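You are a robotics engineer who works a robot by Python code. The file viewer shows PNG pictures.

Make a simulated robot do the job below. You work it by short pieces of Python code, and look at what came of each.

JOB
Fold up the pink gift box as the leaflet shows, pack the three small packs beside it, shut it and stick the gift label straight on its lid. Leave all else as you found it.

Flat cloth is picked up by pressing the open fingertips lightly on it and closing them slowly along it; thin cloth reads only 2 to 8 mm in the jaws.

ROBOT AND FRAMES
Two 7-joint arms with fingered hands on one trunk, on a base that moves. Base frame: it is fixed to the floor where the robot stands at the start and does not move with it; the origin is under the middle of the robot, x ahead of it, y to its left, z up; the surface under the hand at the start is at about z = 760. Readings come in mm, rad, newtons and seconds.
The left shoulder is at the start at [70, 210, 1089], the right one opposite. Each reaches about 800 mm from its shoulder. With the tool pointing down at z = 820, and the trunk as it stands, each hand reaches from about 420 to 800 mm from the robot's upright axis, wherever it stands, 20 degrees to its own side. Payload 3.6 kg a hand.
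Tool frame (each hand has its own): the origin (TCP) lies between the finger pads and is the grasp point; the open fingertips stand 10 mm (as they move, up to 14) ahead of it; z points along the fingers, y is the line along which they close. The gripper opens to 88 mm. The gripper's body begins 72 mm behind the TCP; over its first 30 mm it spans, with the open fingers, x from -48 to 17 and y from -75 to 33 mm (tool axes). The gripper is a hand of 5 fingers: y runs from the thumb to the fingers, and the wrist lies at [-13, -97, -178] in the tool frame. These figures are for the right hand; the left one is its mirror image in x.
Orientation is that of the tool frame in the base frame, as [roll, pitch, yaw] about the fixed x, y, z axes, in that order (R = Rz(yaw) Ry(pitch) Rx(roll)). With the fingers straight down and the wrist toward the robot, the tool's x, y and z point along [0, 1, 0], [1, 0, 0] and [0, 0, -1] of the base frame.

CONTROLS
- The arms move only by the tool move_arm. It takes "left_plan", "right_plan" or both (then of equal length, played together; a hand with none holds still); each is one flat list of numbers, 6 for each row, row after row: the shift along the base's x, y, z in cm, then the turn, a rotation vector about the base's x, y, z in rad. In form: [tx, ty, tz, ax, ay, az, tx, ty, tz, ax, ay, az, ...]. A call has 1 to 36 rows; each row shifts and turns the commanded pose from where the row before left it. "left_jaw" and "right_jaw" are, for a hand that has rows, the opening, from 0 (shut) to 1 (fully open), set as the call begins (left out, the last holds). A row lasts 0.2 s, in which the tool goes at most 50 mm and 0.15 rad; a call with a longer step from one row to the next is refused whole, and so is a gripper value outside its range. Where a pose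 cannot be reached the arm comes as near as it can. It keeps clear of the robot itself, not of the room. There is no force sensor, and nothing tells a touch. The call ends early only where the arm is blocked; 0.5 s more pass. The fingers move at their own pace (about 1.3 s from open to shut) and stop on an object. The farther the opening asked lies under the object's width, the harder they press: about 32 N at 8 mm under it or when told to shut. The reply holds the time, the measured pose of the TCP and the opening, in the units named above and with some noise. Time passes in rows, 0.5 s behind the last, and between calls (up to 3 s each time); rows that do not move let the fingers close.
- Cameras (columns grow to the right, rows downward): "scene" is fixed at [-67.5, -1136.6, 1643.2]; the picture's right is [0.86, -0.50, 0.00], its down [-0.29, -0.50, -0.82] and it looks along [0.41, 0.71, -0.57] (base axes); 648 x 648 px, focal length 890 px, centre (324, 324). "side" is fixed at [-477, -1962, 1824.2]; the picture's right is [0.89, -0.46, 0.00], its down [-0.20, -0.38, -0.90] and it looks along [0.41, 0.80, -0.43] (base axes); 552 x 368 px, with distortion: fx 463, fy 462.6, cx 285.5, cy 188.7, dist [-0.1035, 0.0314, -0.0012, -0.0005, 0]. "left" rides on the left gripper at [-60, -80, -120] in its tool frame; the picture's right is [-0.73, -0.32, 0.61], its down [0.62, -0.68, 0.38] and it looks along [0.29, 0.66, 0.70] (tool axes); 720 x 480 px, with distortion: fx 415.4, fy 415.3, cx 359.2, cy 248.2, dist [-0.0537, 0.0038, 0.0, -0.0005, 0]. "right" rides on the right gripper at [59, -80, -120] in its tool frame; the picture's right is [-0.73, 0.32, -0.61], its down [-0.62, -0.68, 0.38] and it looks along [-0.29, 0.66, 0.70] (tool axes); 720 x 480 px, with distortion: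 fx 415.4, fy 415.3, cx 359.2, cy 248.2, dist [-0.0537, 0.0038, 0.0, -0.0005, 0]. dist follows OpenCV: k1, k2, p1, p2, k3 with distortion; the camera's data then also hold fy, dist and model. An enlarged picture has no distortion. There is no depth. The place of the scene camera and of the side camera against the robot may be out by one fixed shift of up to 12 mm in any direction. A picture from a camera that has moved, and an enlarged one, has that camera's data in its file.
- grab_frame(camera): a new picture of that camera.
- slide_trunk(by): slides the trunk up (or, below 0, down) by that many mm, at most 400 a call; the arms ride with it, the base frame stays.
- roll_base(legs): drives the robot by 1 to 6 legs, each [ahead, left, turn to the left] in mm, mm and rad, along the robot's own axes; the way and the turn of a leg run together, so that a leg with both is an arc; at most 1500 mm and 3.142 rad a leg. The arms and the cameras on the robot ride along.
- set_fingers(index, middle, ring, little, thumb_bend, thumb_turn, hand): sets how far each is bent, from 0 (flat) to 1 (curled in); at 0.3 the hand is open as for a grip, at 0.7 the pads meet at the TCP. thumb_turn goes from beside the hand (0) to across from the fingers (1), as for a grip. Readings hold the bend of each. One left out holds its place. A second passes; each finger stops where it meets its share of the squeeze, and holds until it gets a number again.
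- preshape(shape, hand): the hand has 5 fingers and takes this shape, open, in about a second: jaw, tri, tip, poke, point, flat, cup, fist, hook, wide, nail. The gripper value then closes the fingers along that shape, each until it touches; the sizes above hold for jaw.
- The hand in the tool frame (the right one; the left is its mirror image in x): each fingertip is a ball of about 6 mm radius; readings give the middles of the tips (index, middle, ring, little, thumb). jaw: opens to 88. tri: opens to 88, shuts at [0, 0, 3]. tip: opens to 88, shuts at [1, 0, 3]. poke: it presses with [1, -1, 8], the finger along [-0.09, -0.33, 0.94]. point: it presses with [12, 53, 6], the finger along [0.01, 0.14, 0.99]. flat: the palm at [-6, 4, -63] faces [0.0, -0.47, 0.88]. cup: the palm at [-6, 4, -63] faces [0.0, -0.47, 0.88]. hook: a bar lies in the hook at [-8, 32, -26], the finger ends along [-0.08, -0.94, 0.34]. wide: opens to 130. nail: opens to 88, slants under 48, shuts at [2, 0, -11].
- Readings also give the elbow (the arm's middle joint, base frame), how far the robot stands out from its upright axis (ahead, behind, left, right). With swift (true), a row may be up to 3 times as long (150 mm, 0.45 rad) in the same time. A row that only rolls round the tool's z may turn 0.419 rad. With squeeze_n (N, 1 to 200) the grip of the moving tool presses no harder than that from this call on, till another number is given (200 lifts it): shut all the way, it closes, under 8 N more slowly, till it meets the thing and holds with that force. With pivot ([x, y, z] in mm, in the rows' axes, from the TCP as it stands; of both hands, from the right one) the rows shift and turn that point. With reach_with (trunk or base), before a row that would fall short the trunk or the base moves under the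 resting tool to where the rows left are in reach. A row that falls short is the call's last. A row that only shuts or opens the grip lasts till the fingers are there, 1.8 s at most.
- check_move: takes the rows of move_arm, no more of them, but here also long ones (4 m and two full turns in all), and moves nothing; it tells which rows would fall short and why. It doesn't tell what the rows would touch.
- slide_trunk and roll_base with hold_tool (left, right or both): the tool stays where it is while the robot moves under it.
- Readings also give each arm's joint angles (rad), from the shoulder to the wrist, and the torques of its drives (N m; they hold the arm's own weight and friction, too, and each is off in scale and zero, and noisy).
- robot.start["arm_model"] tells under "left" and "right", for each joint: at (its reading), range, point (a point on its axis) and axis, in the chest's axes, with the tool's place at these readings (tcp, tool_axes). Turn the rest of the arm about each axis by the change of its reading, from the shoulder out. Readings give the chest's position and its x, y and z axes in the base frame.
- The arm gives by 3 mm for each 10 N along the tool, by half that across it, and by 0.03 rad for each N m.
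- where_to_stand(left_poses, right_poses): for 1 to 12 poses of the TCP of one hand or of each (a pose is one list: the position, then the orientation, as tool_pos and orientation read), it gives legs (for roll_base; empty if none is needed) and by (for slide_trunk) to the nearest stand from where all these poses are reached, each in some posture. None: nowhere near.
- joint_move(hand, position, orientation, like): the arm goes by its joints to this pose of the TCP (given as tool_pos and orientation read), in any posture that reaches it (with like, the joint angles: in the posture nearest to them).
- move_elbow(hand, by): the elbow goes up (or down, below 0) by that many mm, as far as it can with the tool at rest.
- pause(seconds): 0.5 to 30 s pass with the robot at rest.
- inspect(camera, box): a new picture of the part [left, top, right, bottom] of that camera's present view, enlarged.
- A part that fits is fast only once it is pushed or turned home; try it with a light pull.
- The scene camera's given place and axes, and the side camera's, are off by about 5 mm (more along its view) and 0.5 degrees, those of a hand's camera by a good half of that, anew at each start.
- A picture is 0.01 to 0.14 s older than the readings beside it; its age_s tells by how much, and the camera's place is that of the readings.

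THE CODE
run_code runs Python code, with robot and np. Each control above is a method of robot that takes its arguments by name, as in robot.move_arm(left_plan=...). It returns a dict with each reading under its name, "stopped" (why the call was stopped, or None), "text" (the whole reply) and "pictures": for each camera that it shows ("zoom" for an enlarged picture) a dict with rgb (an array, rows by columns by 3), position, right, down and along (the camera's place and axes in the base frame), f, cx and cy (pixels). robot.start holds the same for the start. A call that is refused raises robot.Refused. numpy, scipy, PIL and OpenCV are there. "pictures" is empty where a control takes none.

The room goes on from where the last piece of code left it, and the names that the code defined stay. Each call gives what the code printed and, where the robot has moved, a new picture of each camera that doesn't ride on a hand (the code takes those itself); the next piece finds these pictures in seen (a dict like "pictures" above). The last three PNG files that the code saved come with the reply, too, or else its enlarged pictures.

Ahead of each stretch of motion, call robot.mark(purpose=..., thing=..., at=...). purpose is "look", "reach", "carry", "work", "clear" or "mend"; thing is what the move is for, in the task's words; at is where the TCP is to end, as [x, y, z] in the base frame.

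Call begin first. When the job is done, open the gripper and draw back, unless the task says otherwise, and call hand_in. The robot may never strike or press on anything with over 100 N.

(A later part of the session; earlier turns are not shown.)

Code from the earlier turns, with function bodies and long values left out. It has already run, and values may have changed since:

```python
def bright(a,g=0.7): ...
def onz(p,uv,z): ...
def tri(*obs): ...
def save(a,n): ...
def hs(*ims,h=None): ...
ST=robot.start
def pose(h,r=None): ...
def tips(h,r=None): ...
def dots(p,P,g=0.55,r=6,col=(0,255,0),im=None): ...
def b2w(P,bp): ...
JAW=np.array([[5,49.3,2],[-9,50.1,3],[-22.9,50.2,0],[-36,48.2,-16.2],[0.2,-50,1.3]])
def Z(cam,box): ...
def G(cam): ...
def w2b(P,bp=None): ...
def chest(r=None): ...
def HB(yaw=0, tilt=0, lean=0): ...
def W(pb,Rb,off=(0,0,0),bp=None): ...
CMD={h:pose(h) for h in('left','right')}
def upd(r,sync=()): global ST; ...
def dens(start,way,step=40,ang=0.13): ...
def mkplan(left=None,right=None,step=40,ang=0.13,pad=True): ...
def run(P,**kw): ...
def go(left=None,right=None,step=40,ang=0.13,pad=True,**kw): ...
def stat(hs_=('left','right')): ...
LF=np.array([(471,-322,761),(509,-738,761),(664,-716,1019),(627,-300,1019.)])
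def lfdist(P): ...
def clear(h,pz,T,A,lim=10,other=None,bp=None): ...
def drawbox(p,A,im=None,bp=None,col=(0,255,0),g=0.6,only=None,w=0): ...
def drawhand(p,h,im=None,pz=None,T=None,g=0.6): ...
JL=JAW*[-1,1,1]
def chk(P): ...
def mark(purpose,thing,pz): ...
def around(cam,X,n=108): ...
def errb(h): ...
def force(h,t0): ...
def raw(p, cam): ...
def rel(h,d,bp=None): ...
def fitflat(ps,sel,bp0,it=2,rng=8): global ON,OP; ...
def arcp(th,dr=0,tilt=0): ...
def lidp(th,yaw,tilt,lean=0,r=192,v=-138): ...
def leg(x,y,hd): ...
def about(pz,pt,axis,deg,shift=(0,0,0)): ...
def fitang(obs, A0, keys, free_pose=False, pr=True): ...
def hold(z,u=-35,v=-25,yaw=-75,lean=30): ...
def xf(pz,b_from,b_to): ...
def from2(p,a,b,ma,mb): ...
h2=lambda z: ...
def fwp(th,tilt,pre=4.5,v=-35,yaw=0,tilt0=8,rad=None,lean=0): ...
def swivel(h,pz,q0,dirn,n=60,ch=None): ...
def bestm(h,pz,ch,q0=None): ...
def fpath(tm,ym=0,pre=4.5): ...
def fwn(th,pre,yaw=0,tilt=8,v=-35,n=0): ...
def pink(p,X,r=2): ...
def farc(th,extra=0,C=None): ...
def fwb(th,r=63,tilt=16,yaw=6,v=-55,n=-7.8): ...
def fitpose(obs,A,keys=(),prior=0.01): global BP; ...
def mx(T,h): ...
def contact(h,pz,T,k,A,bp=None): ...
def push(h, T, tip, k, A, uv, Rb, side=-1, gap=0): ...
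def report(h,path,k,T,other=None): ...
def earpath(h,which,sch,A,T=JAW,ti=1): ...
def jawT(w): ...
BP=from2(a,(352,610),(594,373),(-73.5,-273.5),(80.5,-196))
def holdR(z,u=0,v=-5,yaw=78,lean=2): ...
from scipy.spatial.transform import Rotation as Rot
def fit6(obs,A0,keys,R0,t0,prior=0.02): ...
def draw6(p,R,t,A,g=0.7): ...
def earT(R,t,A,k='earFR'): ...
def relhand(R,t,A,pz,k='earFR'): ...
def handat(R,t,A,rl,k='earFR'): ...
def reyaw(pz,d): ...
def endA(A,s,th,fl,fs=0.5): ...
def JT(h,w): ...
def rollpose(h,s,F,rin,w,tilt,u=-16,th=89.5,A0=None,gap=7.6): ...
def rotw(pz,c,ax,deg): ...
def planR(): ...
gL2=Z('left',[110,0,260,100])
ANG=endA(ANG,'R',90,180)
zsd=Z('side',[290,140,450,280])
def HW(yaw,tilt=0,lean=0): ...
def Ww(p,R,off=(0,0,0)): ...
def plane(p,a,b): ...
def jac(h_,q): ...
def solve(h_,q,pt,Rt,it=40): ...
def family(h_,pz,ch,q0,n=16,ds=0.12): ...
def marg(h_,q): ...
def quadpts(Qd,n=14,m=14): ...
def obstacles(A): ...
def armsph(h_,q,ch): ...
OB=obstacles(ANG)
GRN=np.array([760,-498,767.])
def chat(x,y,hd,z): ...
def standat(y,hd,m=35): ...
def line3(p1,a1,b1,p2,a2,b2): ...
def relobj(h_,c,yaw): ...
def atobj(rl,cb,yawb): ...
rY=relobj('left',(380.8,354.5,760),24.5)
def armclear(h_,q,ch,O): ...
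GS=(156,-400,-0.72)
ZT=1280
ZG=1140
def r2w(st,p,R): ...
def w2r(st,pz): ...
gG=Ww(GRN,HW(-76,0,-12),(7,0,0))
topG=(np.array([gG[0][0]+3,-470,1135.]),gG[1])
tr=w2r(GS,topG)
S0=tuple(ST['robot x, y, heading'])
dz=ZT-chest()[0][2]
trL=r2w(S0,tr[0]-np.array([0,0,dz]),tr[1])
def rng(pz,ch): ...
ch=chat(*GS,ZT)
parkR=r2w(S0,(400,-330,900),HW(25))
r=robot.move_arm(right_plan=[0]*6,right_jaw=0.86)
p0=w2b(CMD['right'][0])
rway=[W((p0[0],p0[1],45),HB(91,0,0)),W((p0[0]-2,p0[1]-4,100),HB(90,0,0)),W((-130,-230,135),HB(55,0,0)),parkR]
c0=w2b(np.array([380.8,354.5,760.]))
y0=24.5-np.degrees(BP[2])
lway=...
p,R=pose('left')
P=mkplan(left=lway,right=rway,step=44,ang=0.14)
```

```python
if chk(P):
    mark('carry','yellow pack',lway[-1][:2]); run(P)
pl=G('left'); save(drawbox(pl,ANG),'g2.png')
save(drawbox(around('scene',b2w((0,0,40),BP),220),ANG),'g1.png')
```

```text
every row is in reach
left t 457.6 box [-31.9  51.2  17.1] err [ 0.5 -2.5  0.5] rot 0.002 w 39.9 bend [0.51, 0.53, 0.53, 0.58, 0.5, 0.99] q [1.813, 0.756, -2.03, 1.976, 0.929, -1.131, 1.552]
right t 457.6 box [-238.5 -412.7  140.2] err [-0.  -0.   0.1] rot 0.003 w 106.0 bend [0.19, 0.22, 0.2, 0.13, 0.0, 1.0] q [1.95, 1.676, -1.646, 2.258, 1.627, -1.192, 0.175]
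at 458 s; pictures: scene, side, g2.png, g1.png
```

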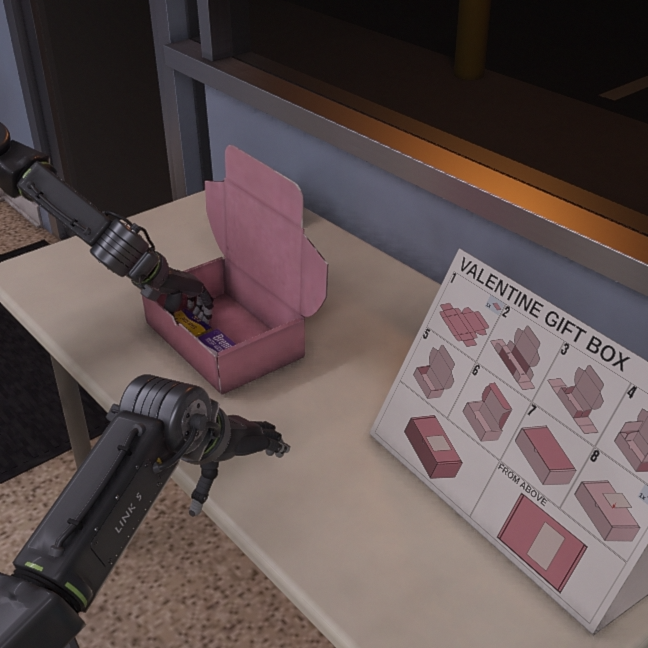

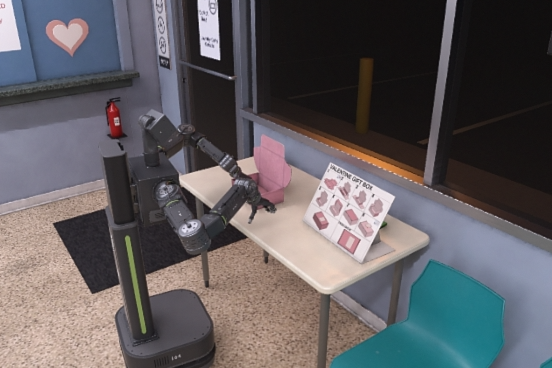

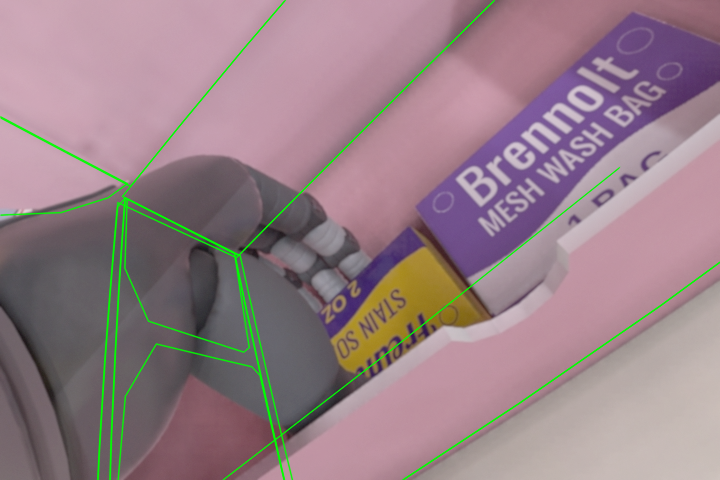

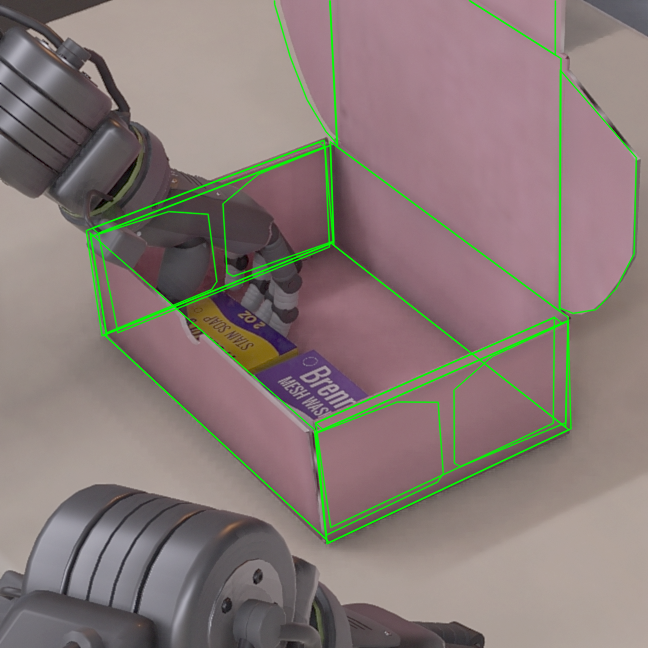

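```python
mark('clear','yellow pack',trL)
r=robot.move_arm(left_plan=[0]*6,left_jaw=0.6); upd(r); stat(('left',))
p0=w2b(CMD['left'][0])
lway=[W((p0[0]+1,p0[1],50),HB(-1.5,0,0)),W((p0[0]-2,p0[1]+12,102),HB(-6,0,0)),trL]
P=mkplan(left=lway,step=42)
if chk(P):
    run(P)
    zb=around('scene',b2w((0,0,40),BP),220)
    mark('reach','green pack',topG)
    r=robot.preshape(shape='wide',hand='left'); upd(r)
    r=robot.slide_trunk(by=float(ZT-chest()[0][2])); upd(r,sync=('left','right')); print(r['stopped'],chest()[0]); stat()
    print(ST['left_elbow'],ST['right_elbow'],pose('left')[0],pose('right')[0],ST['stands out'])
save(drawbox(zb,ANG),'g1.png')
pl=G('left'); pr=G('right'); save(hs(pl['rgb'],pr['rgb']),'g2.png')
```

```text
left t 458.8 box [-31.4  51.7  17.5] err [ 1.1 -1.9  0.9] rot 0.002 w 56.7 bend [0.45, 0.46, 0.46, 0.47, 0.44, 0.99] q [1.813, 0.757, -2.03, 1.976, 0.929, -1.131, 1.55]
every row is in reach
left t 461.2 box [-48.9 241.2 103. ] err [1.3 0.1 0.2] rot 0.004 w 56.4 bend [0.45, 0.46, 0.46, 0.46, 0.44, 0.99] q [1.897, 1.358, -1.855, 1.696, 2.033, -1.03, -0.316]
None [-190.   -99.5 1277.2]
left t 466.8 box [-48.7 240.  379.4] err [0. 0. 0.] rot 0.0 w 129.7 bend [0.13, 0.15, 0.12, 0.0, 0.0, 1.0] q [1.925, 1.356, -1.885, 1.695, 2.04, -1.023, -0.318]
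right t 466.8 box [-238.9 -411.3  416.6] err [0. 0. 0.] rot 0.0 w 106.0 bend [0.19, 0.22, 0.2, 0.13, 0.0, 1.0] q [2.021, 1.676, -1.709, 2.26, 1.625, -1.203, 0.178]
[-33.0, 404.1, 1299.2] [-130.7, -620.1, 1272.0] [ 309.   237.9 1139.3] [ 203.1 -432.3 1176.5] [587.0, 267.0, 566.0, 584.0]
at 467 s; pictures: scene, side, g1.png, g2.png
```

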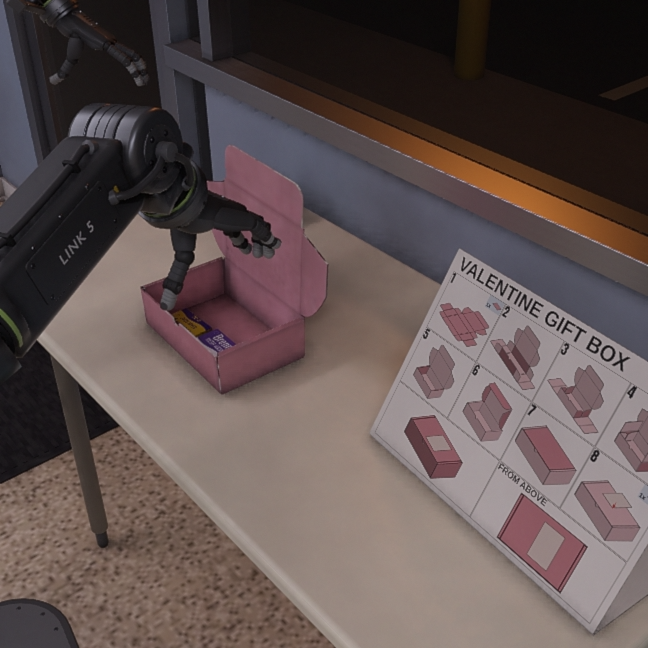

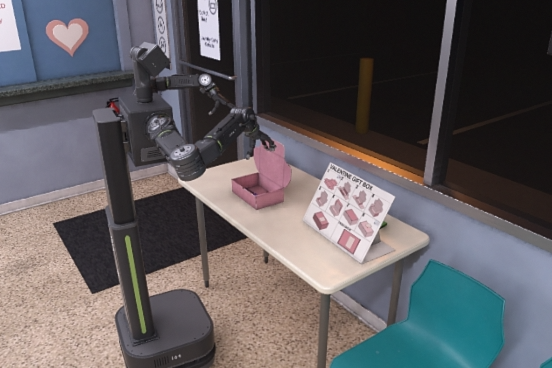

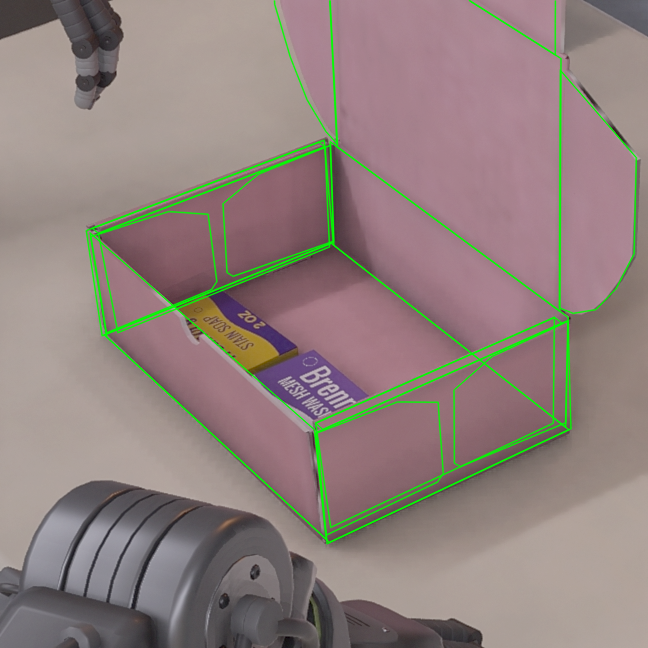

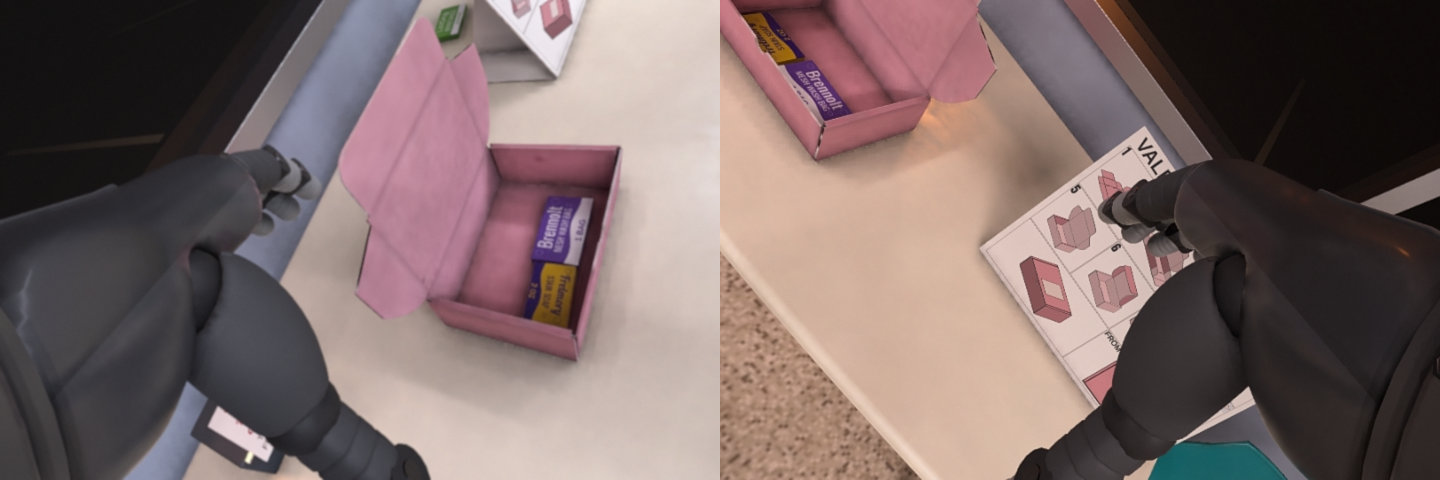

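```python
zr=Z('right',[370,90,490,170]); zg=Z('left',[400,0,520,80]); zc=around('scene',LF[3],108)
save(hs(dots(zr,[LF[3]],g=0.8),dots(zg,np.array([(718,-454,773),(775,-441,773),(802,-546,773),(745,-559,773.)]),g=0.8),dots(zc,[LF[3]],g=0.8),h=482),'g1.png')
def arcleg(x,y,hd):
    x0,y0,h0=ST['robot x, y, heading']; t=hd-h0; d=Rot.from_euler('z',-h0-t/2).as_matrix()[:2,:2]@np.array([x-x0,y-y0])
    if abs(t)>1e-4: d=d*(t/2)/np.sin(t/2)
    return [round(float(d[0]),1),round(float(d[1]),1),round(float(t),4)]
print(arcleg(*GS),leg(*GS))
```

```text
[442.6, -159.0, -0.711] [442.6, -159.0, -0.711]
at 467 s; pictures: g1.png
```

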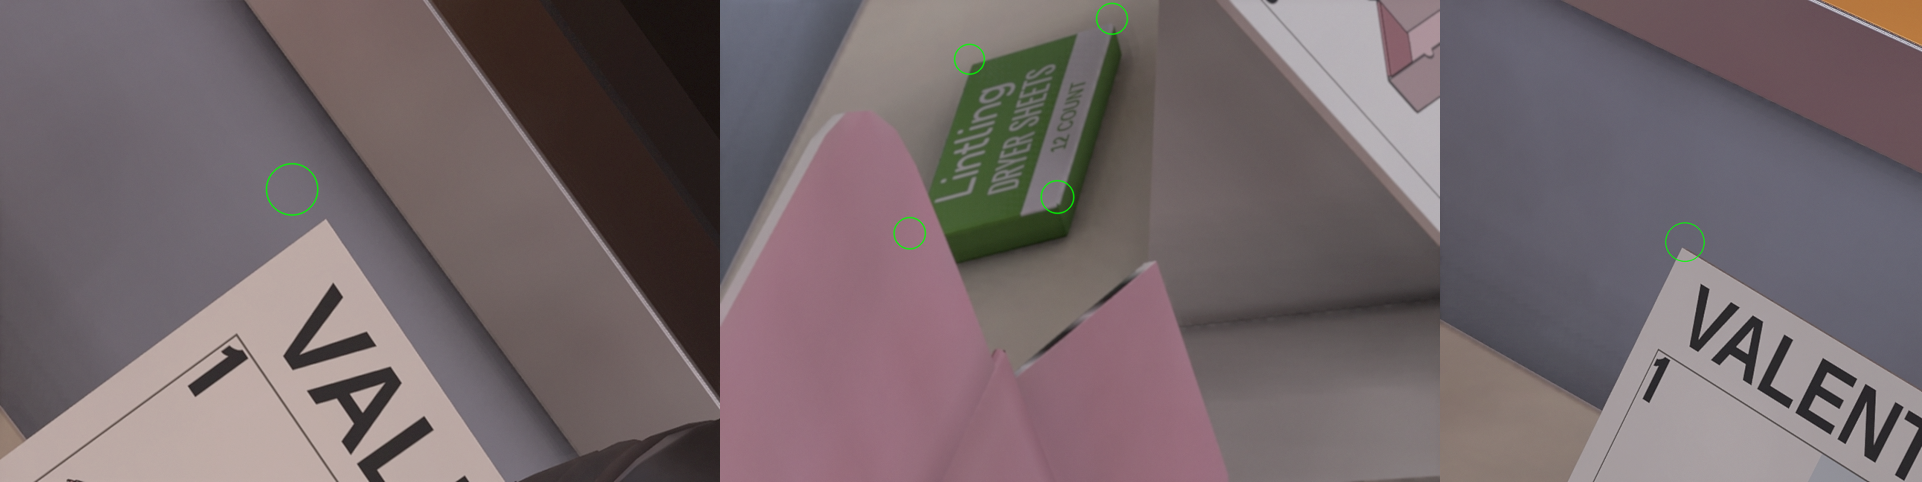

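```python
cn=tri((zr,(326,220)),(zc,((1682-1440)*648/482,248*648/482))); print('corner',cn)
mark('reach','green pack',topG)
r=robot.roll_base(legs=[leg(*GS)]); upd(r,sync=('left','right')); print(r['stopped'],ST['robot x, y, heading'],chest()[0]); stat(('left',))
print(np.round(pose('left')[0]),ST['left_elbow'])
GC=np.array([(718,-454,773),(775,-441,773),(802,-546,773),(745,-559,773.)])
pl=G('left'); save(dots(pl,np.vstack([GC,LF[3:],LF[2:3]]),g=0.8),'g2.png')
zg=around('left',GRN,110); save(dots(zg,GC,g=0.8),'g1.png')
```

```text
corner (array([ 615. , -313.1, 1027.8]), [0.7, 0.7])
None [152.4, -401.3, -0.719] [ 156.7 -400.6 1279.2]
left t 470.2 box [ 304.4 -518.6  377.4] err [0. 0. 0.] rot 0.0 w 129.7 bend [0.13, 0.15, 0.12, 0.0, 0.0, 1.0] q [1.925, 1.356, -1.885, 1.695, 2.04, -1.023, -0.316]
[ 756. -470. 1137.] [606.0, -120.4, 1302.5]
at 470 s; pictures: scene, side, g2.png, g1.png
```

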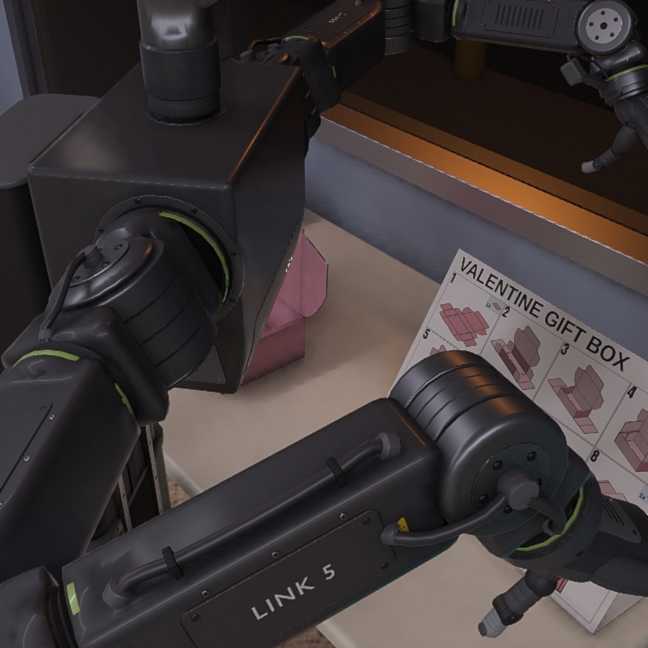

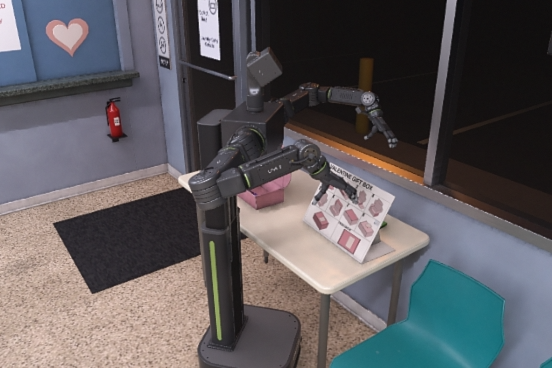

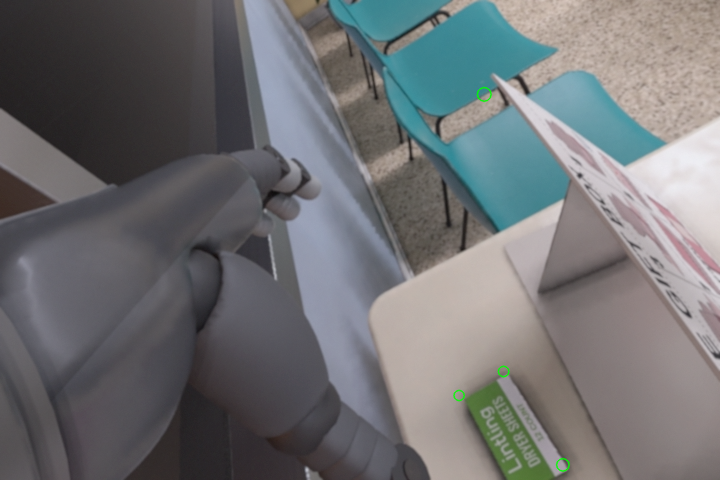

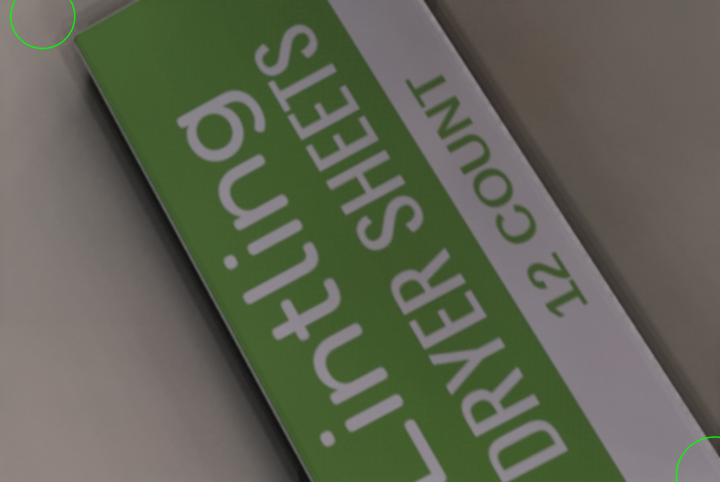

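```python
zg=Z('left',[440,360,620,480]); save(bright(zg['rgb'],0.8),'g1.png')
print([np.round(onz(pl,q,773.5)[:2],1).tolist() for q in [(467,397),(506,375),(568,472)]])
print(tri((pl,(467,397)),(gL2,(262,208))),tri((pl,(568,472)),(gL2,(328,226))))
print('top right corner',tri((pl,(493,75)),(zsd,(337,151))))
```

```text
[[793.4, -542.0], [743.7, -554.4], [715.7, -447.0]]
(array([ 794.9, -540.2,  774.7]), [2.2, 2.2]) (array([ 714.9, -447.6,  773.7]), [0.9, 0.9])
top right corner (array([ 649.2, -728.8, 1023.3]), [1.7, 1.7])
at 470 s; pictures: g1.png
```

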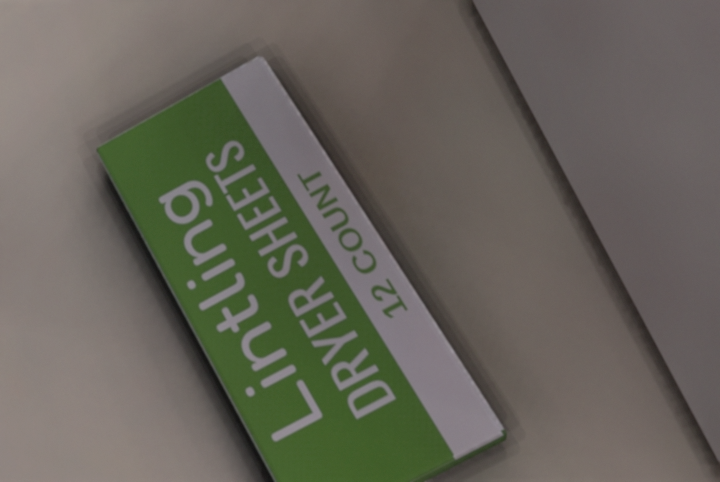

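```python
LF[3]=[616,-312,1027]; LF[2]=[650,-728,1024]
OB=obstacles(ANG); GS=tuple(ST['robot x, y, heading'])
for lean in (0,-3,-8):
    g=Ww([754.7,-494.3,764],HW(-75.4,1.2,lean),(8,0,0))
    print(lean,np.round(g[0]),rng(g,chat(*GS,ZG)))
    print('    ',rng((g[0]+np.array([0,0,140]),g[1]),chat(*GS,ZT)))
gG=Ww([754.7,-494.3,764],HW(-75.4,1.2,-3),(8,0,0)); midG=(gG[0]+np.array([0,0,140]),gG[1])
way=[(np.array([756,-482,1030.]),HW(-75.6,0.5,-9)),midG]
q=np.array(ST['left_joint angles']); ch=chest()
for pz in dens(pose('left'),way,step=40):
    q,ok=solve('left',q,ch[1].T@(pz[0]-ch[0]),ch[1].T@pz[1]); r_,J0=armclear('left',q,ch,OB); print(np.round(pz[0]),ok,np.round(J0[3]),{k:v for k,v in r_.items() if k not in('table','box')})
P=mkplan(left=way,step=36); print(chk(P))
```

```text
0 [ 747. -496.  764.] [(1140, ('wedge', (20, 'cam'))), (1097, ('wedge', (20, 'cam'))), (1055, ('wedge', (20, 'cam'))), (1002, ('box', (10, 'upper')))]
     [(1280, ('board', (19, 'cam'))), (1237, ('board', (19, 'cam'))), (1195, ('board', (19, 'cam'))), (1142, ('board', (19, 'cam')))]
-3 [ 747. -496.  764.] [(1146, ('wedge', (27, 'cam'))), (1117, ('board', (27, 'fore'))), (1076, ('board', (26, 'fore'))), (1031, ('wedge', (27, 'cam'))), (967, ('box', (-12, 'upper')))]
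     [(1286, ('board', (24, 'cam'))), (1257, ('board', (24, 'cam'))), (1216, ('board', (24, 'cam'))), (1171, ('board', (24, 'cam'))), (1107, ('board', (24, 'cam')))]
-8 [ 747. -496.  765.] [(1142, ('board', (37, 'fore'))), (1113, ('board', (34, 'fore'))), (1074, ('board', (33, 'fore'))), (1030, ('board', (36, 'fore'))), (967, ('box', (-7, 'upper')))]
     [(1282, ('board', (35, 'cam'))), (1253, ('board', (35, 'cam'))), (1214, ('board', (35, 'cam'))), (1170, ('board', (35, 'cam'))), (1107, ('board', (35, 'cam')))]
[ 756. -474. 1102.] True [ 609. -129. 1297.] {'board': (190, 'cuff'), 'wedge': (265, 'cuff'), 'sill': (42, 'wrist')}
[ 756. -478. 1066.] True [ 612. -134. 1291.] {'board': (159, 'cam'), 'wedge': (235, 'cuff'), 'sill': (46, 'wrist')}
[ 756. -482. 1030.] True [ 617. -141. 1284.] {'board': (126, 'cam'), 'wedge': (205, 'cam'), 'sill': (50, 'wrist')}
[ 754. -486.  999.] True [ 620. -148. 1278.] {'board': (94, 'cam'), 'wedge': (173, 'cam'), 'sill': (57, 'wrist')}
[ 751. -489.  967.] True [ 625. -158. 1270.] {'board': (65, 'cam'), 'wedge': (141, 'cam'), 'sill': (65, 'wrist')}
[ 749. -493.  936.] True [ 630. -169. 1262.] {'board': (39, 'cam'), 'wedge': (110, 'cam'), 'sill': (72, 'wrist')}
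[ 747. -496.  904.] True [ 634. -183. 1251.] {'board': (24, 'cam'), 'wedge': (81, 'cam'), 'sill': (80, 'wrist')}
every row is in reach
True
at 470 s; pictures: scene, side
```

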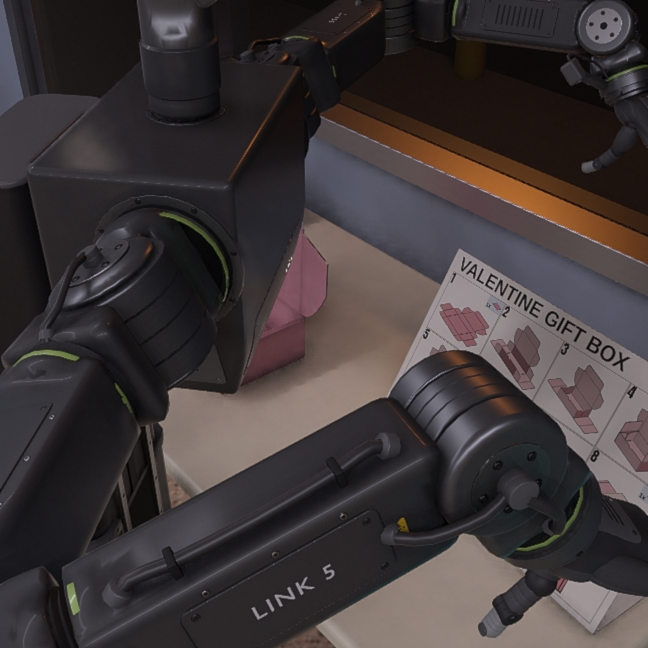

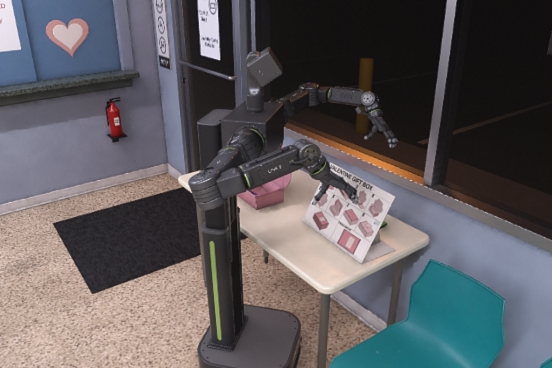

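```python
gG=Ww([754.7,-494.3,764],HW(-75.4,1.2,-4),(7,0,0)); midG=(gG[0]+np.array([0,0,140]),gG[1])
way=[(np.array([756,-482,1030.]),HW(-75.6,0.5,-9)),midG+(26,)]
mark('reach','green pack',gG)
go(left=way,step=36)
q=np.array(ST['left_joint angles']); ch=chest(); print(ch[0],ST['left_elbow'],np.round(pose('left')[0],1))
for dz in (0,50,100,140): print(dz,armclear('left',q,(ch[0]-np.array([0,0,dz]),ch[1]),OB)[0])
GC=np.array([(715.7,-447,773.5),(765.5,-434.5,773.5),(793.7,-541.7,773.5),(743.7,-554.4,773.5)])
pl=G('left'); save(dots(pl,GC,g=0.8),'g2.png')
save(bright(Z('scene',[420,0,648,300])['rgb'],0.7),'g1.png')
```

```text
left t 472.8 box [ 291.8 -543.6  147.4] err [-1.6  0.2  2.8] rot 0.008 w 129.7 bend [0.13, 0.15, 0.12, 0.0, 0.0, 1.0] q [1.464, 1.152, -2.079, 1.606, 1.894, -0.328, -0.426]
[ 156.3 -399.1 1278.9] [633.0, -177.4, 1249.2] [ 746.3 -496.1  907.3]
0 {'board': (26, 'cam'), 'wedge': (85, 'cam'), 'box': (188, 'upper'), 'sill': (77, 'wrist'), 'table': (208, 'cuff')}
50 {'board': (41, 'cam'), 'wedge': (56, 'cam'), 'box': (148, 'upper'), 'sill': (77, 'wrist'), 'table': (158, 'cuff')}
100 {'board': (39, 'fore'), 'wedge': (41, 'cam'), 'box': (114, 'upper'), 'sill': (77, 'wrist'), 'table': (108, 'cuff')}
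140 {'board': (29, 'fore'), 'wedge': (30, 'cam'), 'box': (93, 'upper'), 'sill': (77, 'wrist'), 'table': (68, 'cuff')}
at 473 s; pictures: scene, side, g2.png, g1.png
```

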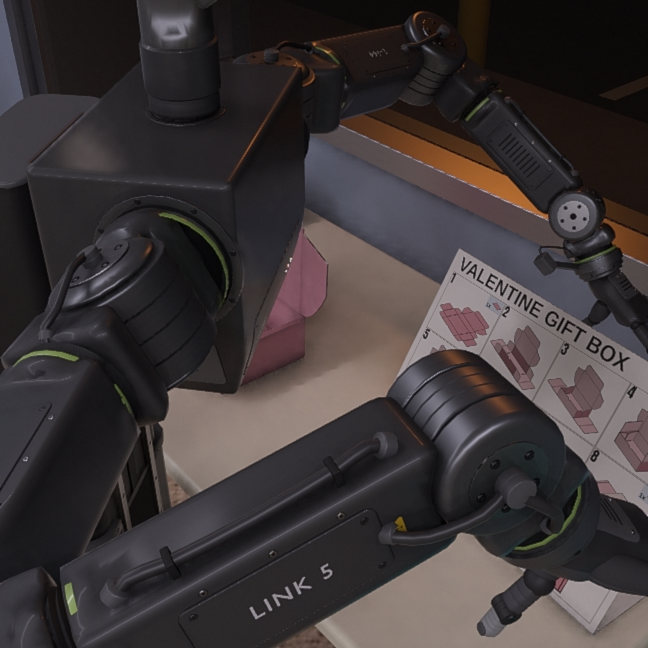

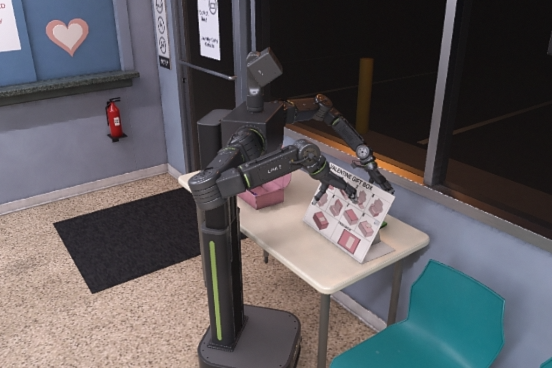

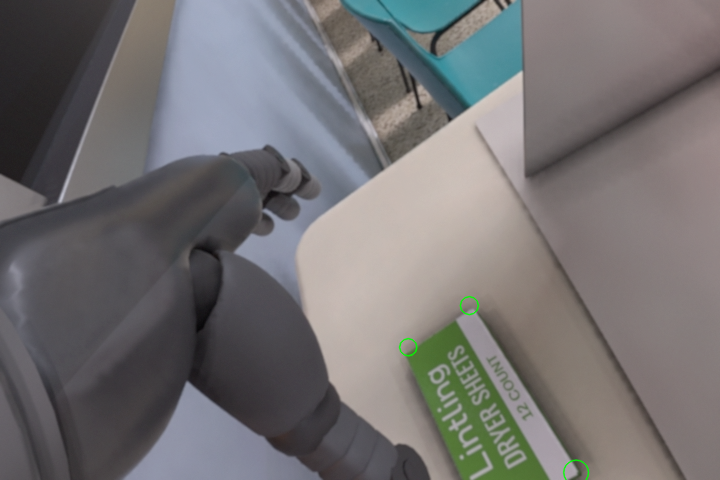

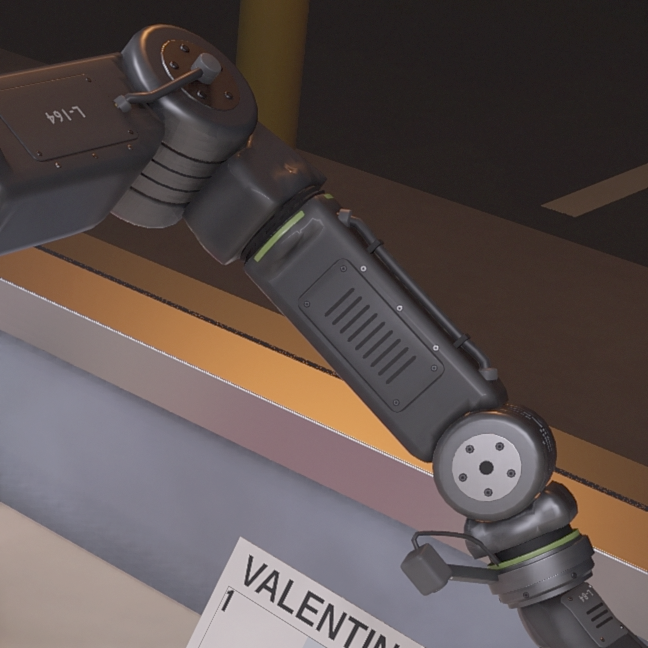

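```python
c3=np.array([onz(pl,q,773.6) for q in [(411,354),(473,313),(578,477)]]); print(np.round(c3,1)); cG=(c3[0]+c3[2])/2; print(cG,np.linalg.norm(c3[1]-c3[2]))
r=robot.slide_trunk(by=-122.); upd(r,sync=('left','right')); print(r['stopped'],chest()[0],np.round(pose('left')[0],1))
pl=G('left'); GC2=np.vstack([c3,c3[0]+c3[2]-c3[1]]); save(dots(pl,GC2,g=0.8),'g2.png')
save(bright(Z('scene',[420,100,648,400])['rgb'],0.7),'g1.png')
print(np.round(tips('left'),1))
```

```text
[[ 792.6 -536.4  773.6]
 [ 742.8 -548.5  773.6]
 [ 715.6 -444.9  773.6]]
[ 754.087 -490.634  773.6  ] 107.12158583599219
None [ 156.5 -400.7 1158.6] [ 746.9 -496.1  783.9]
[[ 760.7 -565.1  798.6]
 [ 773.8 -562.5  795.5]
 [ 787.4 -558.9  799.2]
 [ 802.3 -549.6  814.2]
 [ 730.  -427.   795.2]]
at 475 s; pictures: scene, side, g2.png, g1.png
```

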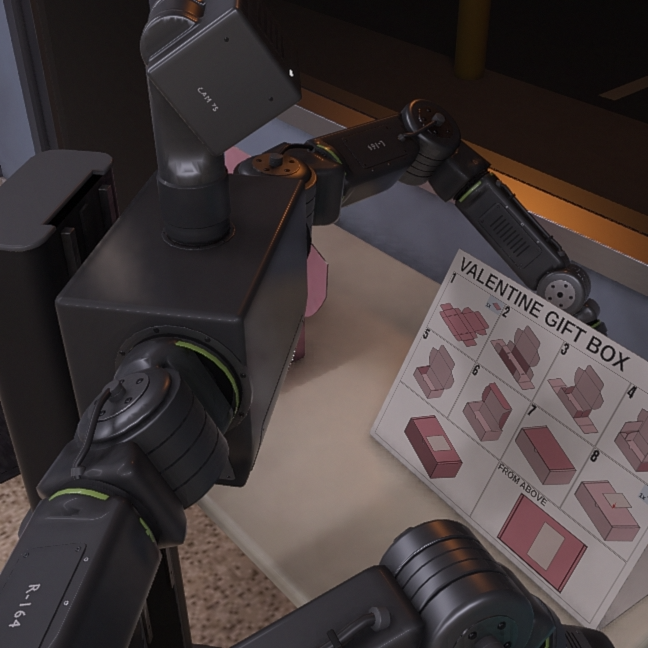

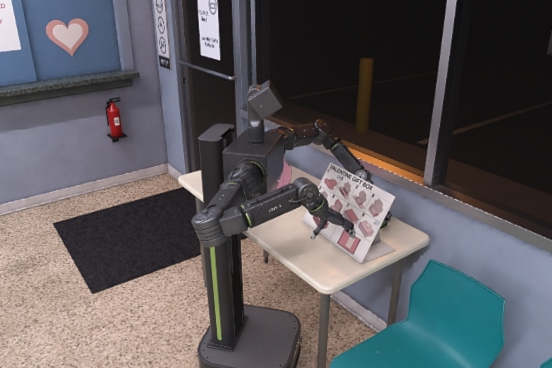

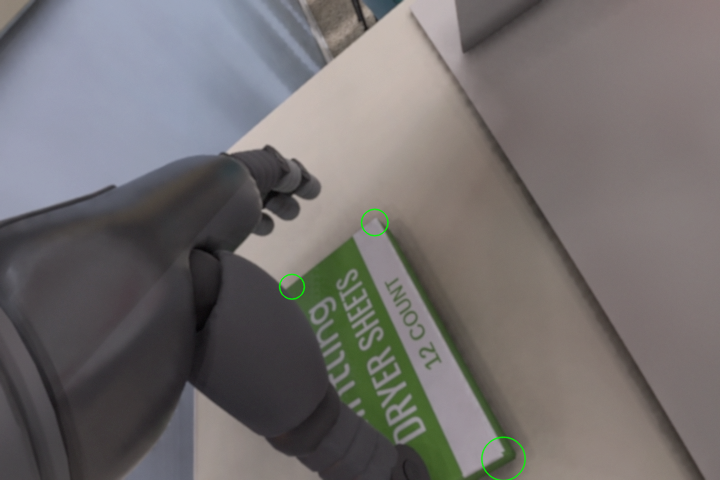

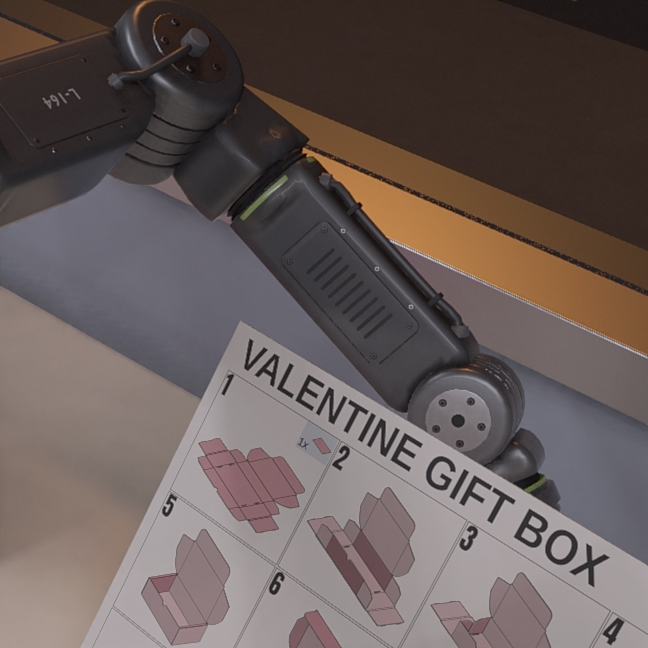

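```python
c3=np.array([onz(pl,q,774.5) for q in [(285,290),(378,217),(505,452)]]); print(np.round(c3,1)); cG=(c3[0]+c3[2])/2; print(cG,np.linalg.norm(c3[1]-c3[2]))
assert np.linalg.norm(cG[:2]-[754,-491])<6
gG=Ww([cG[0],cG[1],764.6],HW(-75.4,1.2,-4),(7,0,0))
go(left=[gG+(10,)])
print(np.round(tips('left'),1))
r=robot.move_arm(left_plan=[0]*6,left_jaw=0.66,squeeze_n=10); upd(r); stat(('left',)); print(np.round(tips('left'),1),pose('left')[0])
pl=G('left'); save(pl['rgb'],'g2.png')
```

```text
[[ 796.3 -535.8  774.5]
 [ 740.3 -549.8  774.5]
 [ 714.4 -446.4  774.5]]
[ 755.374 -491.09   774.5  ] 106.54641606939498
left t 475.6 box [ 295.3 -539.8    4.8] err [ 0.8  0.9 -0.4] rot 0.006 w 129.7 bend [0.13, 0.15, 0.12, 0.0, 0.0, 1.0] q [1.4, 1.126, -2.063, 1.555, 1.93, -0.295, -0.476]
[[ 763.5 -560.9  778.8]
 [ 776.6 -558.2  775.9]
 [ 790.2 -554.6  779.6]
 [ 804.9 -545.3  794.8]
 [ 731.8 -423.1  776.5]]
left t 477.1 box [ 295.5 -541.     6. ] err [ 1.1 -0.3  0.8] rot 0.006 w 104.7 bend [0.23, 0.25, 0.23, 0.3, 0.0, 1.0] q [1.401, 1.126, -2.061, 1.557, 1.93, -0.293, -0.478]
[[ 760.2 -551.4  770.8]
 [ 772.9 -546.2  767.1]
 [ 787.4 -543.9  770.6]
 [ 798.2 -530.4  781.5]
 [ 733.7 -435.9  769. ]] [ 749.7 -493.   765.9]
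at 477 s; pictures: scene, side, g2.png
```

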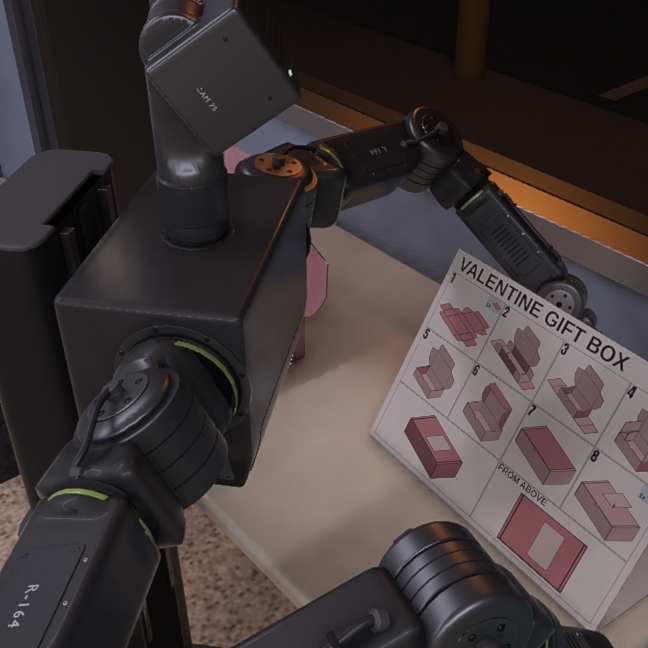

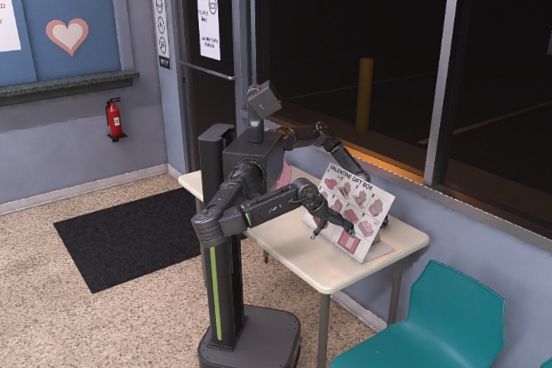

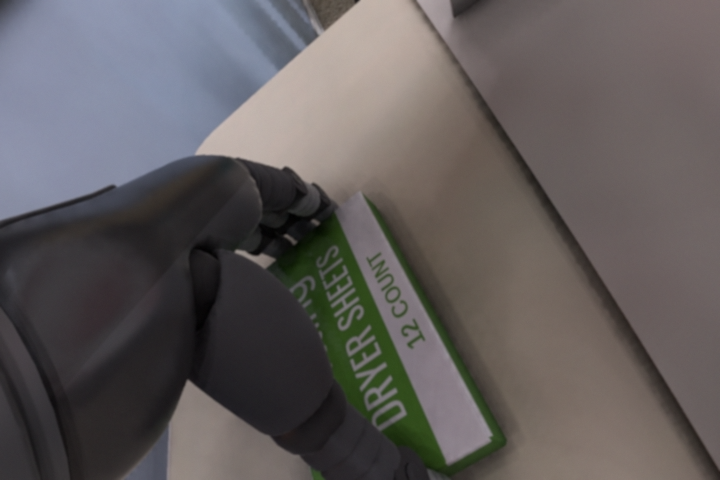

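```python
rG=relobj('left',(cG[0],cG[1],760),-75.7)
mark('carry','green pack',W((25,0,9),HB(-90,0,0)))
r=robot.slide_trunk(by=122.); upd(r,sync=('left','right')); print(r['stopped'],chest()[0],np.round(pose('left')[0],1),ST['left_grip_width'])
pl=G('left'); save(pl['rgb'],'g2.png')
```

```text
None [ 155.5 -398.5 1278.6] [ 748.4 -493.2  887. ] 103.3
at 479 s; pictures: scene, side, g2.png
```

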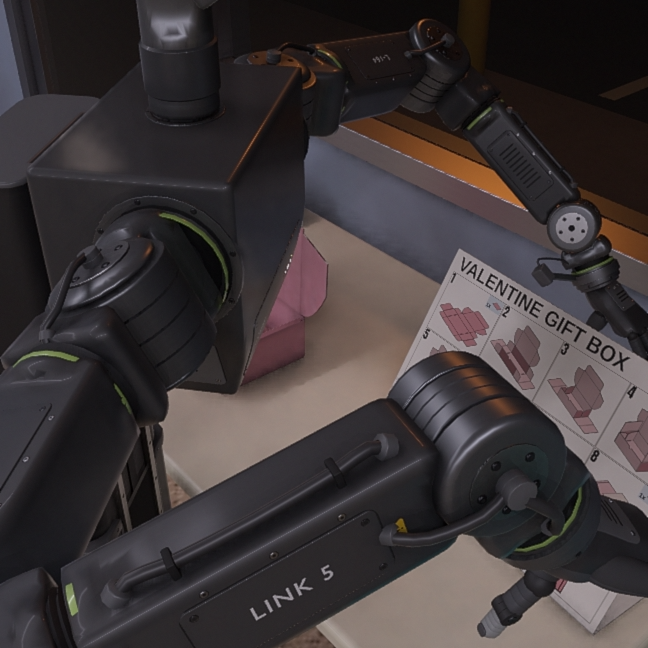

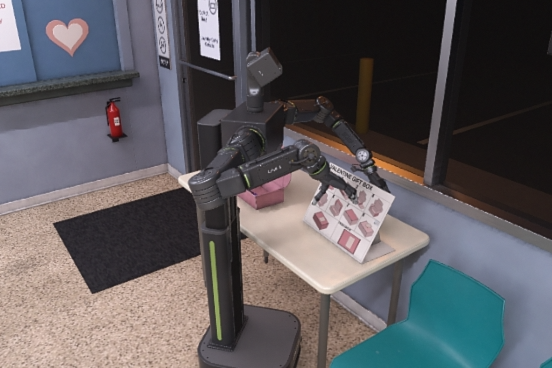

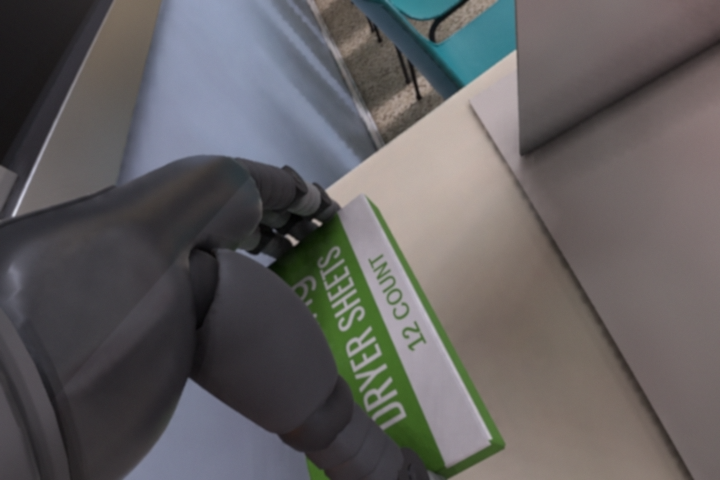

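```python
way=[(np.array([757,-484,1020.]),HW(-75.6,1,-7)),(np.array([750,-465,1112.]),HW(-76,1,-6))]
go(left=way,step=36)
def HS(h_,beta,pitch=0,roll=0):
    sg=1 if h_=='left' else -1; b=np.radians(beta)
    z=np.array([np.cos(b),sg*np.sin(b),0]); y=np.array([-np.sin(b),sg*np.cos(b),0]); R=np.column_stack([np.cross(y,z),y,z])
    ax=z*0.8+y*0.6; side=np.cross([0,0,1],ax)
    return Rot.from_rotvec(side*np.radians(pitch)).as_matrix()@R
U=87
KP={'Lgreen':('left',W((25,0,9),HB(-90,1,4))),'LgreenUp':('left',W((15,0,115),HB(-90,1,4))),'Lhold':('left',W((-12,45,25),HB(-45))),
'Rt0':('right',W((U+4,-50,290),HB(0,-5,0))),'Rt1':('right',W((70,-50,234),HB(0,55,0))),
'Rf0':('right',W((U+25,-168,160),HS('right',-35,10),JAW[4])),'Rf1':('right',W((U-50,-119,160),HS('right',-40,10),JAW[4])),'Rf2':('right',W((U-12,-72,160),HS('right',-85,10))),
'Rhold':('right',W((-12,-42,25),HB(45))),
'Lf0':('left',W((U+25,168,160),HS('left',-35,10),JL[4])),'Lf1':('left',W((U-50,119,160),HS('left',-40,10),JL[4])),'Lf2':('left',W((U-12,72,160),HS('left',-85,10))),
'Lstop':('left',W((100,75,25),HB(-88,0,-8))),'Rc0':('right',W((U,-20,275),HB(0,0,0))),'Rc1':('right',W((-55,-20,175),HB(0,5,0))),'Rc2':('right',W((-50,-20,120),HB(0,42,0)))}
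Q0={'left':[(1.8,0.9,-1.9,1.6,1.5,-0.8,0.3),(0.9,0.7,-1.2,1.5,0.3,-0.3,0.3),(1.2,0.6,-1.5,1.2,2.2,-1.0,-1.0)]}; Q0['right']=Q0['left']
def bm(h_,pz,ch):
    best=-9
    for q0 in Q0[h_][:2]:
        F=family(h_,pz,ch,q0,n=8,ds=0.25)
        if F: best=max(best,max(marg(h_,q) for q in F))
        if best>0.5: break
    return round(float(best),2)
print(list(KP))
for du,dv,dh,z in [(-560,0,0,1050),(-560,0,0,1130),(-500,0,0,1100),(-560,80,0,1100),(-520,80,0,1100),(-600,80,-0.1,1100),(-540,150,-0.15,1100)]:
    p=b2w((du,dv,0),BP); ch=chat(p[0],p[1],BP[2]+dh,z)
    print((du,dv,dh,z),[bm(h_,pz,ch) for h_,pz in KP.values()])
pl=G('left'); save(pl['rgb'],'g2.png')
```

```text
left t 481.7 box [ 299.2 -513.2  353.9] err [-0.2  0.   1.8] rot 0.002 w 101.0 bend [0.24, 0.25, 0.24, 0.3, 0.0, 0.99] q [1.824, 1.412, -1.836, 1.812, 1.874, -0.92, -0.272]
['Lgreen', 'LgreenUp', 'Lhold', 'Rt0', 'Rt1', 'Rf0', 'Rf1', 'Rf2', 'Rhold', 'Lf0', 'Lf1', 'Lf2', 'Lstop', 'Rc0', 'Rc1', 'Rc2']
(-560, 0, 0, 1050) [0.58, 0.5, 0.68, 0.3, 0.35, 0.63, 0.52, 0.96, 0.67, 0.64, 0.52, 0.96, -9.0, 0.34, 0.34, 0.24]
(-560, 0, 0, 1130) [0.63, 0.58, 0.72, 0.4, 0.48, 0.71, 0.67, 0.98, 0.72, 0.72, 0.67, 0.98, -9.0, 0.41, 0.29, 0.4]
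(-500, 0, 0, 1100) [0.71, 0.68, 0.6, 0.38, 0.39, 0.65, 0.39, 0.75, 0.61, 0.65, 0.39, 0.75, 0.31, 0.39, 0.29, 0.23]
(-560, 80, 0, 1100) [0.47, 0.56, 0.7, 0.38, 0.5, 0.87, 0.64, 0.83, 0.75, 0.65, 0.56, 0.87, -9.0, 0.42, 0.34, 0.25]
(-520, 80, 0, 1100) [0.59, 0.65, 0.63, 0.38, 0.36, 0.79, 0.48, 0.9, 0.64, 0.6, 0.5, 0.63, -9.0, 0.4, 0.22, 0.13]
(-600, 80, -0.1, 1100) [0.49, 0.5, 0.74, 0.33, 0.58, 0.81, 0.83, 0.73, 0.78, 0.69, 0.6, 1.03, -9.0, 0.43, 0.43, 0.44]
(-540, 150, -0.15, 1100) [0.58, 0.64, 0.6, 0.41, 0.55, 0.97, 0.75, 0.69, 0.79, 0.55, 0.49, 0.85, -9.0, 0.46, 0.37, 0.24]
at 482 s; pictures: scene, side, g2.png
```

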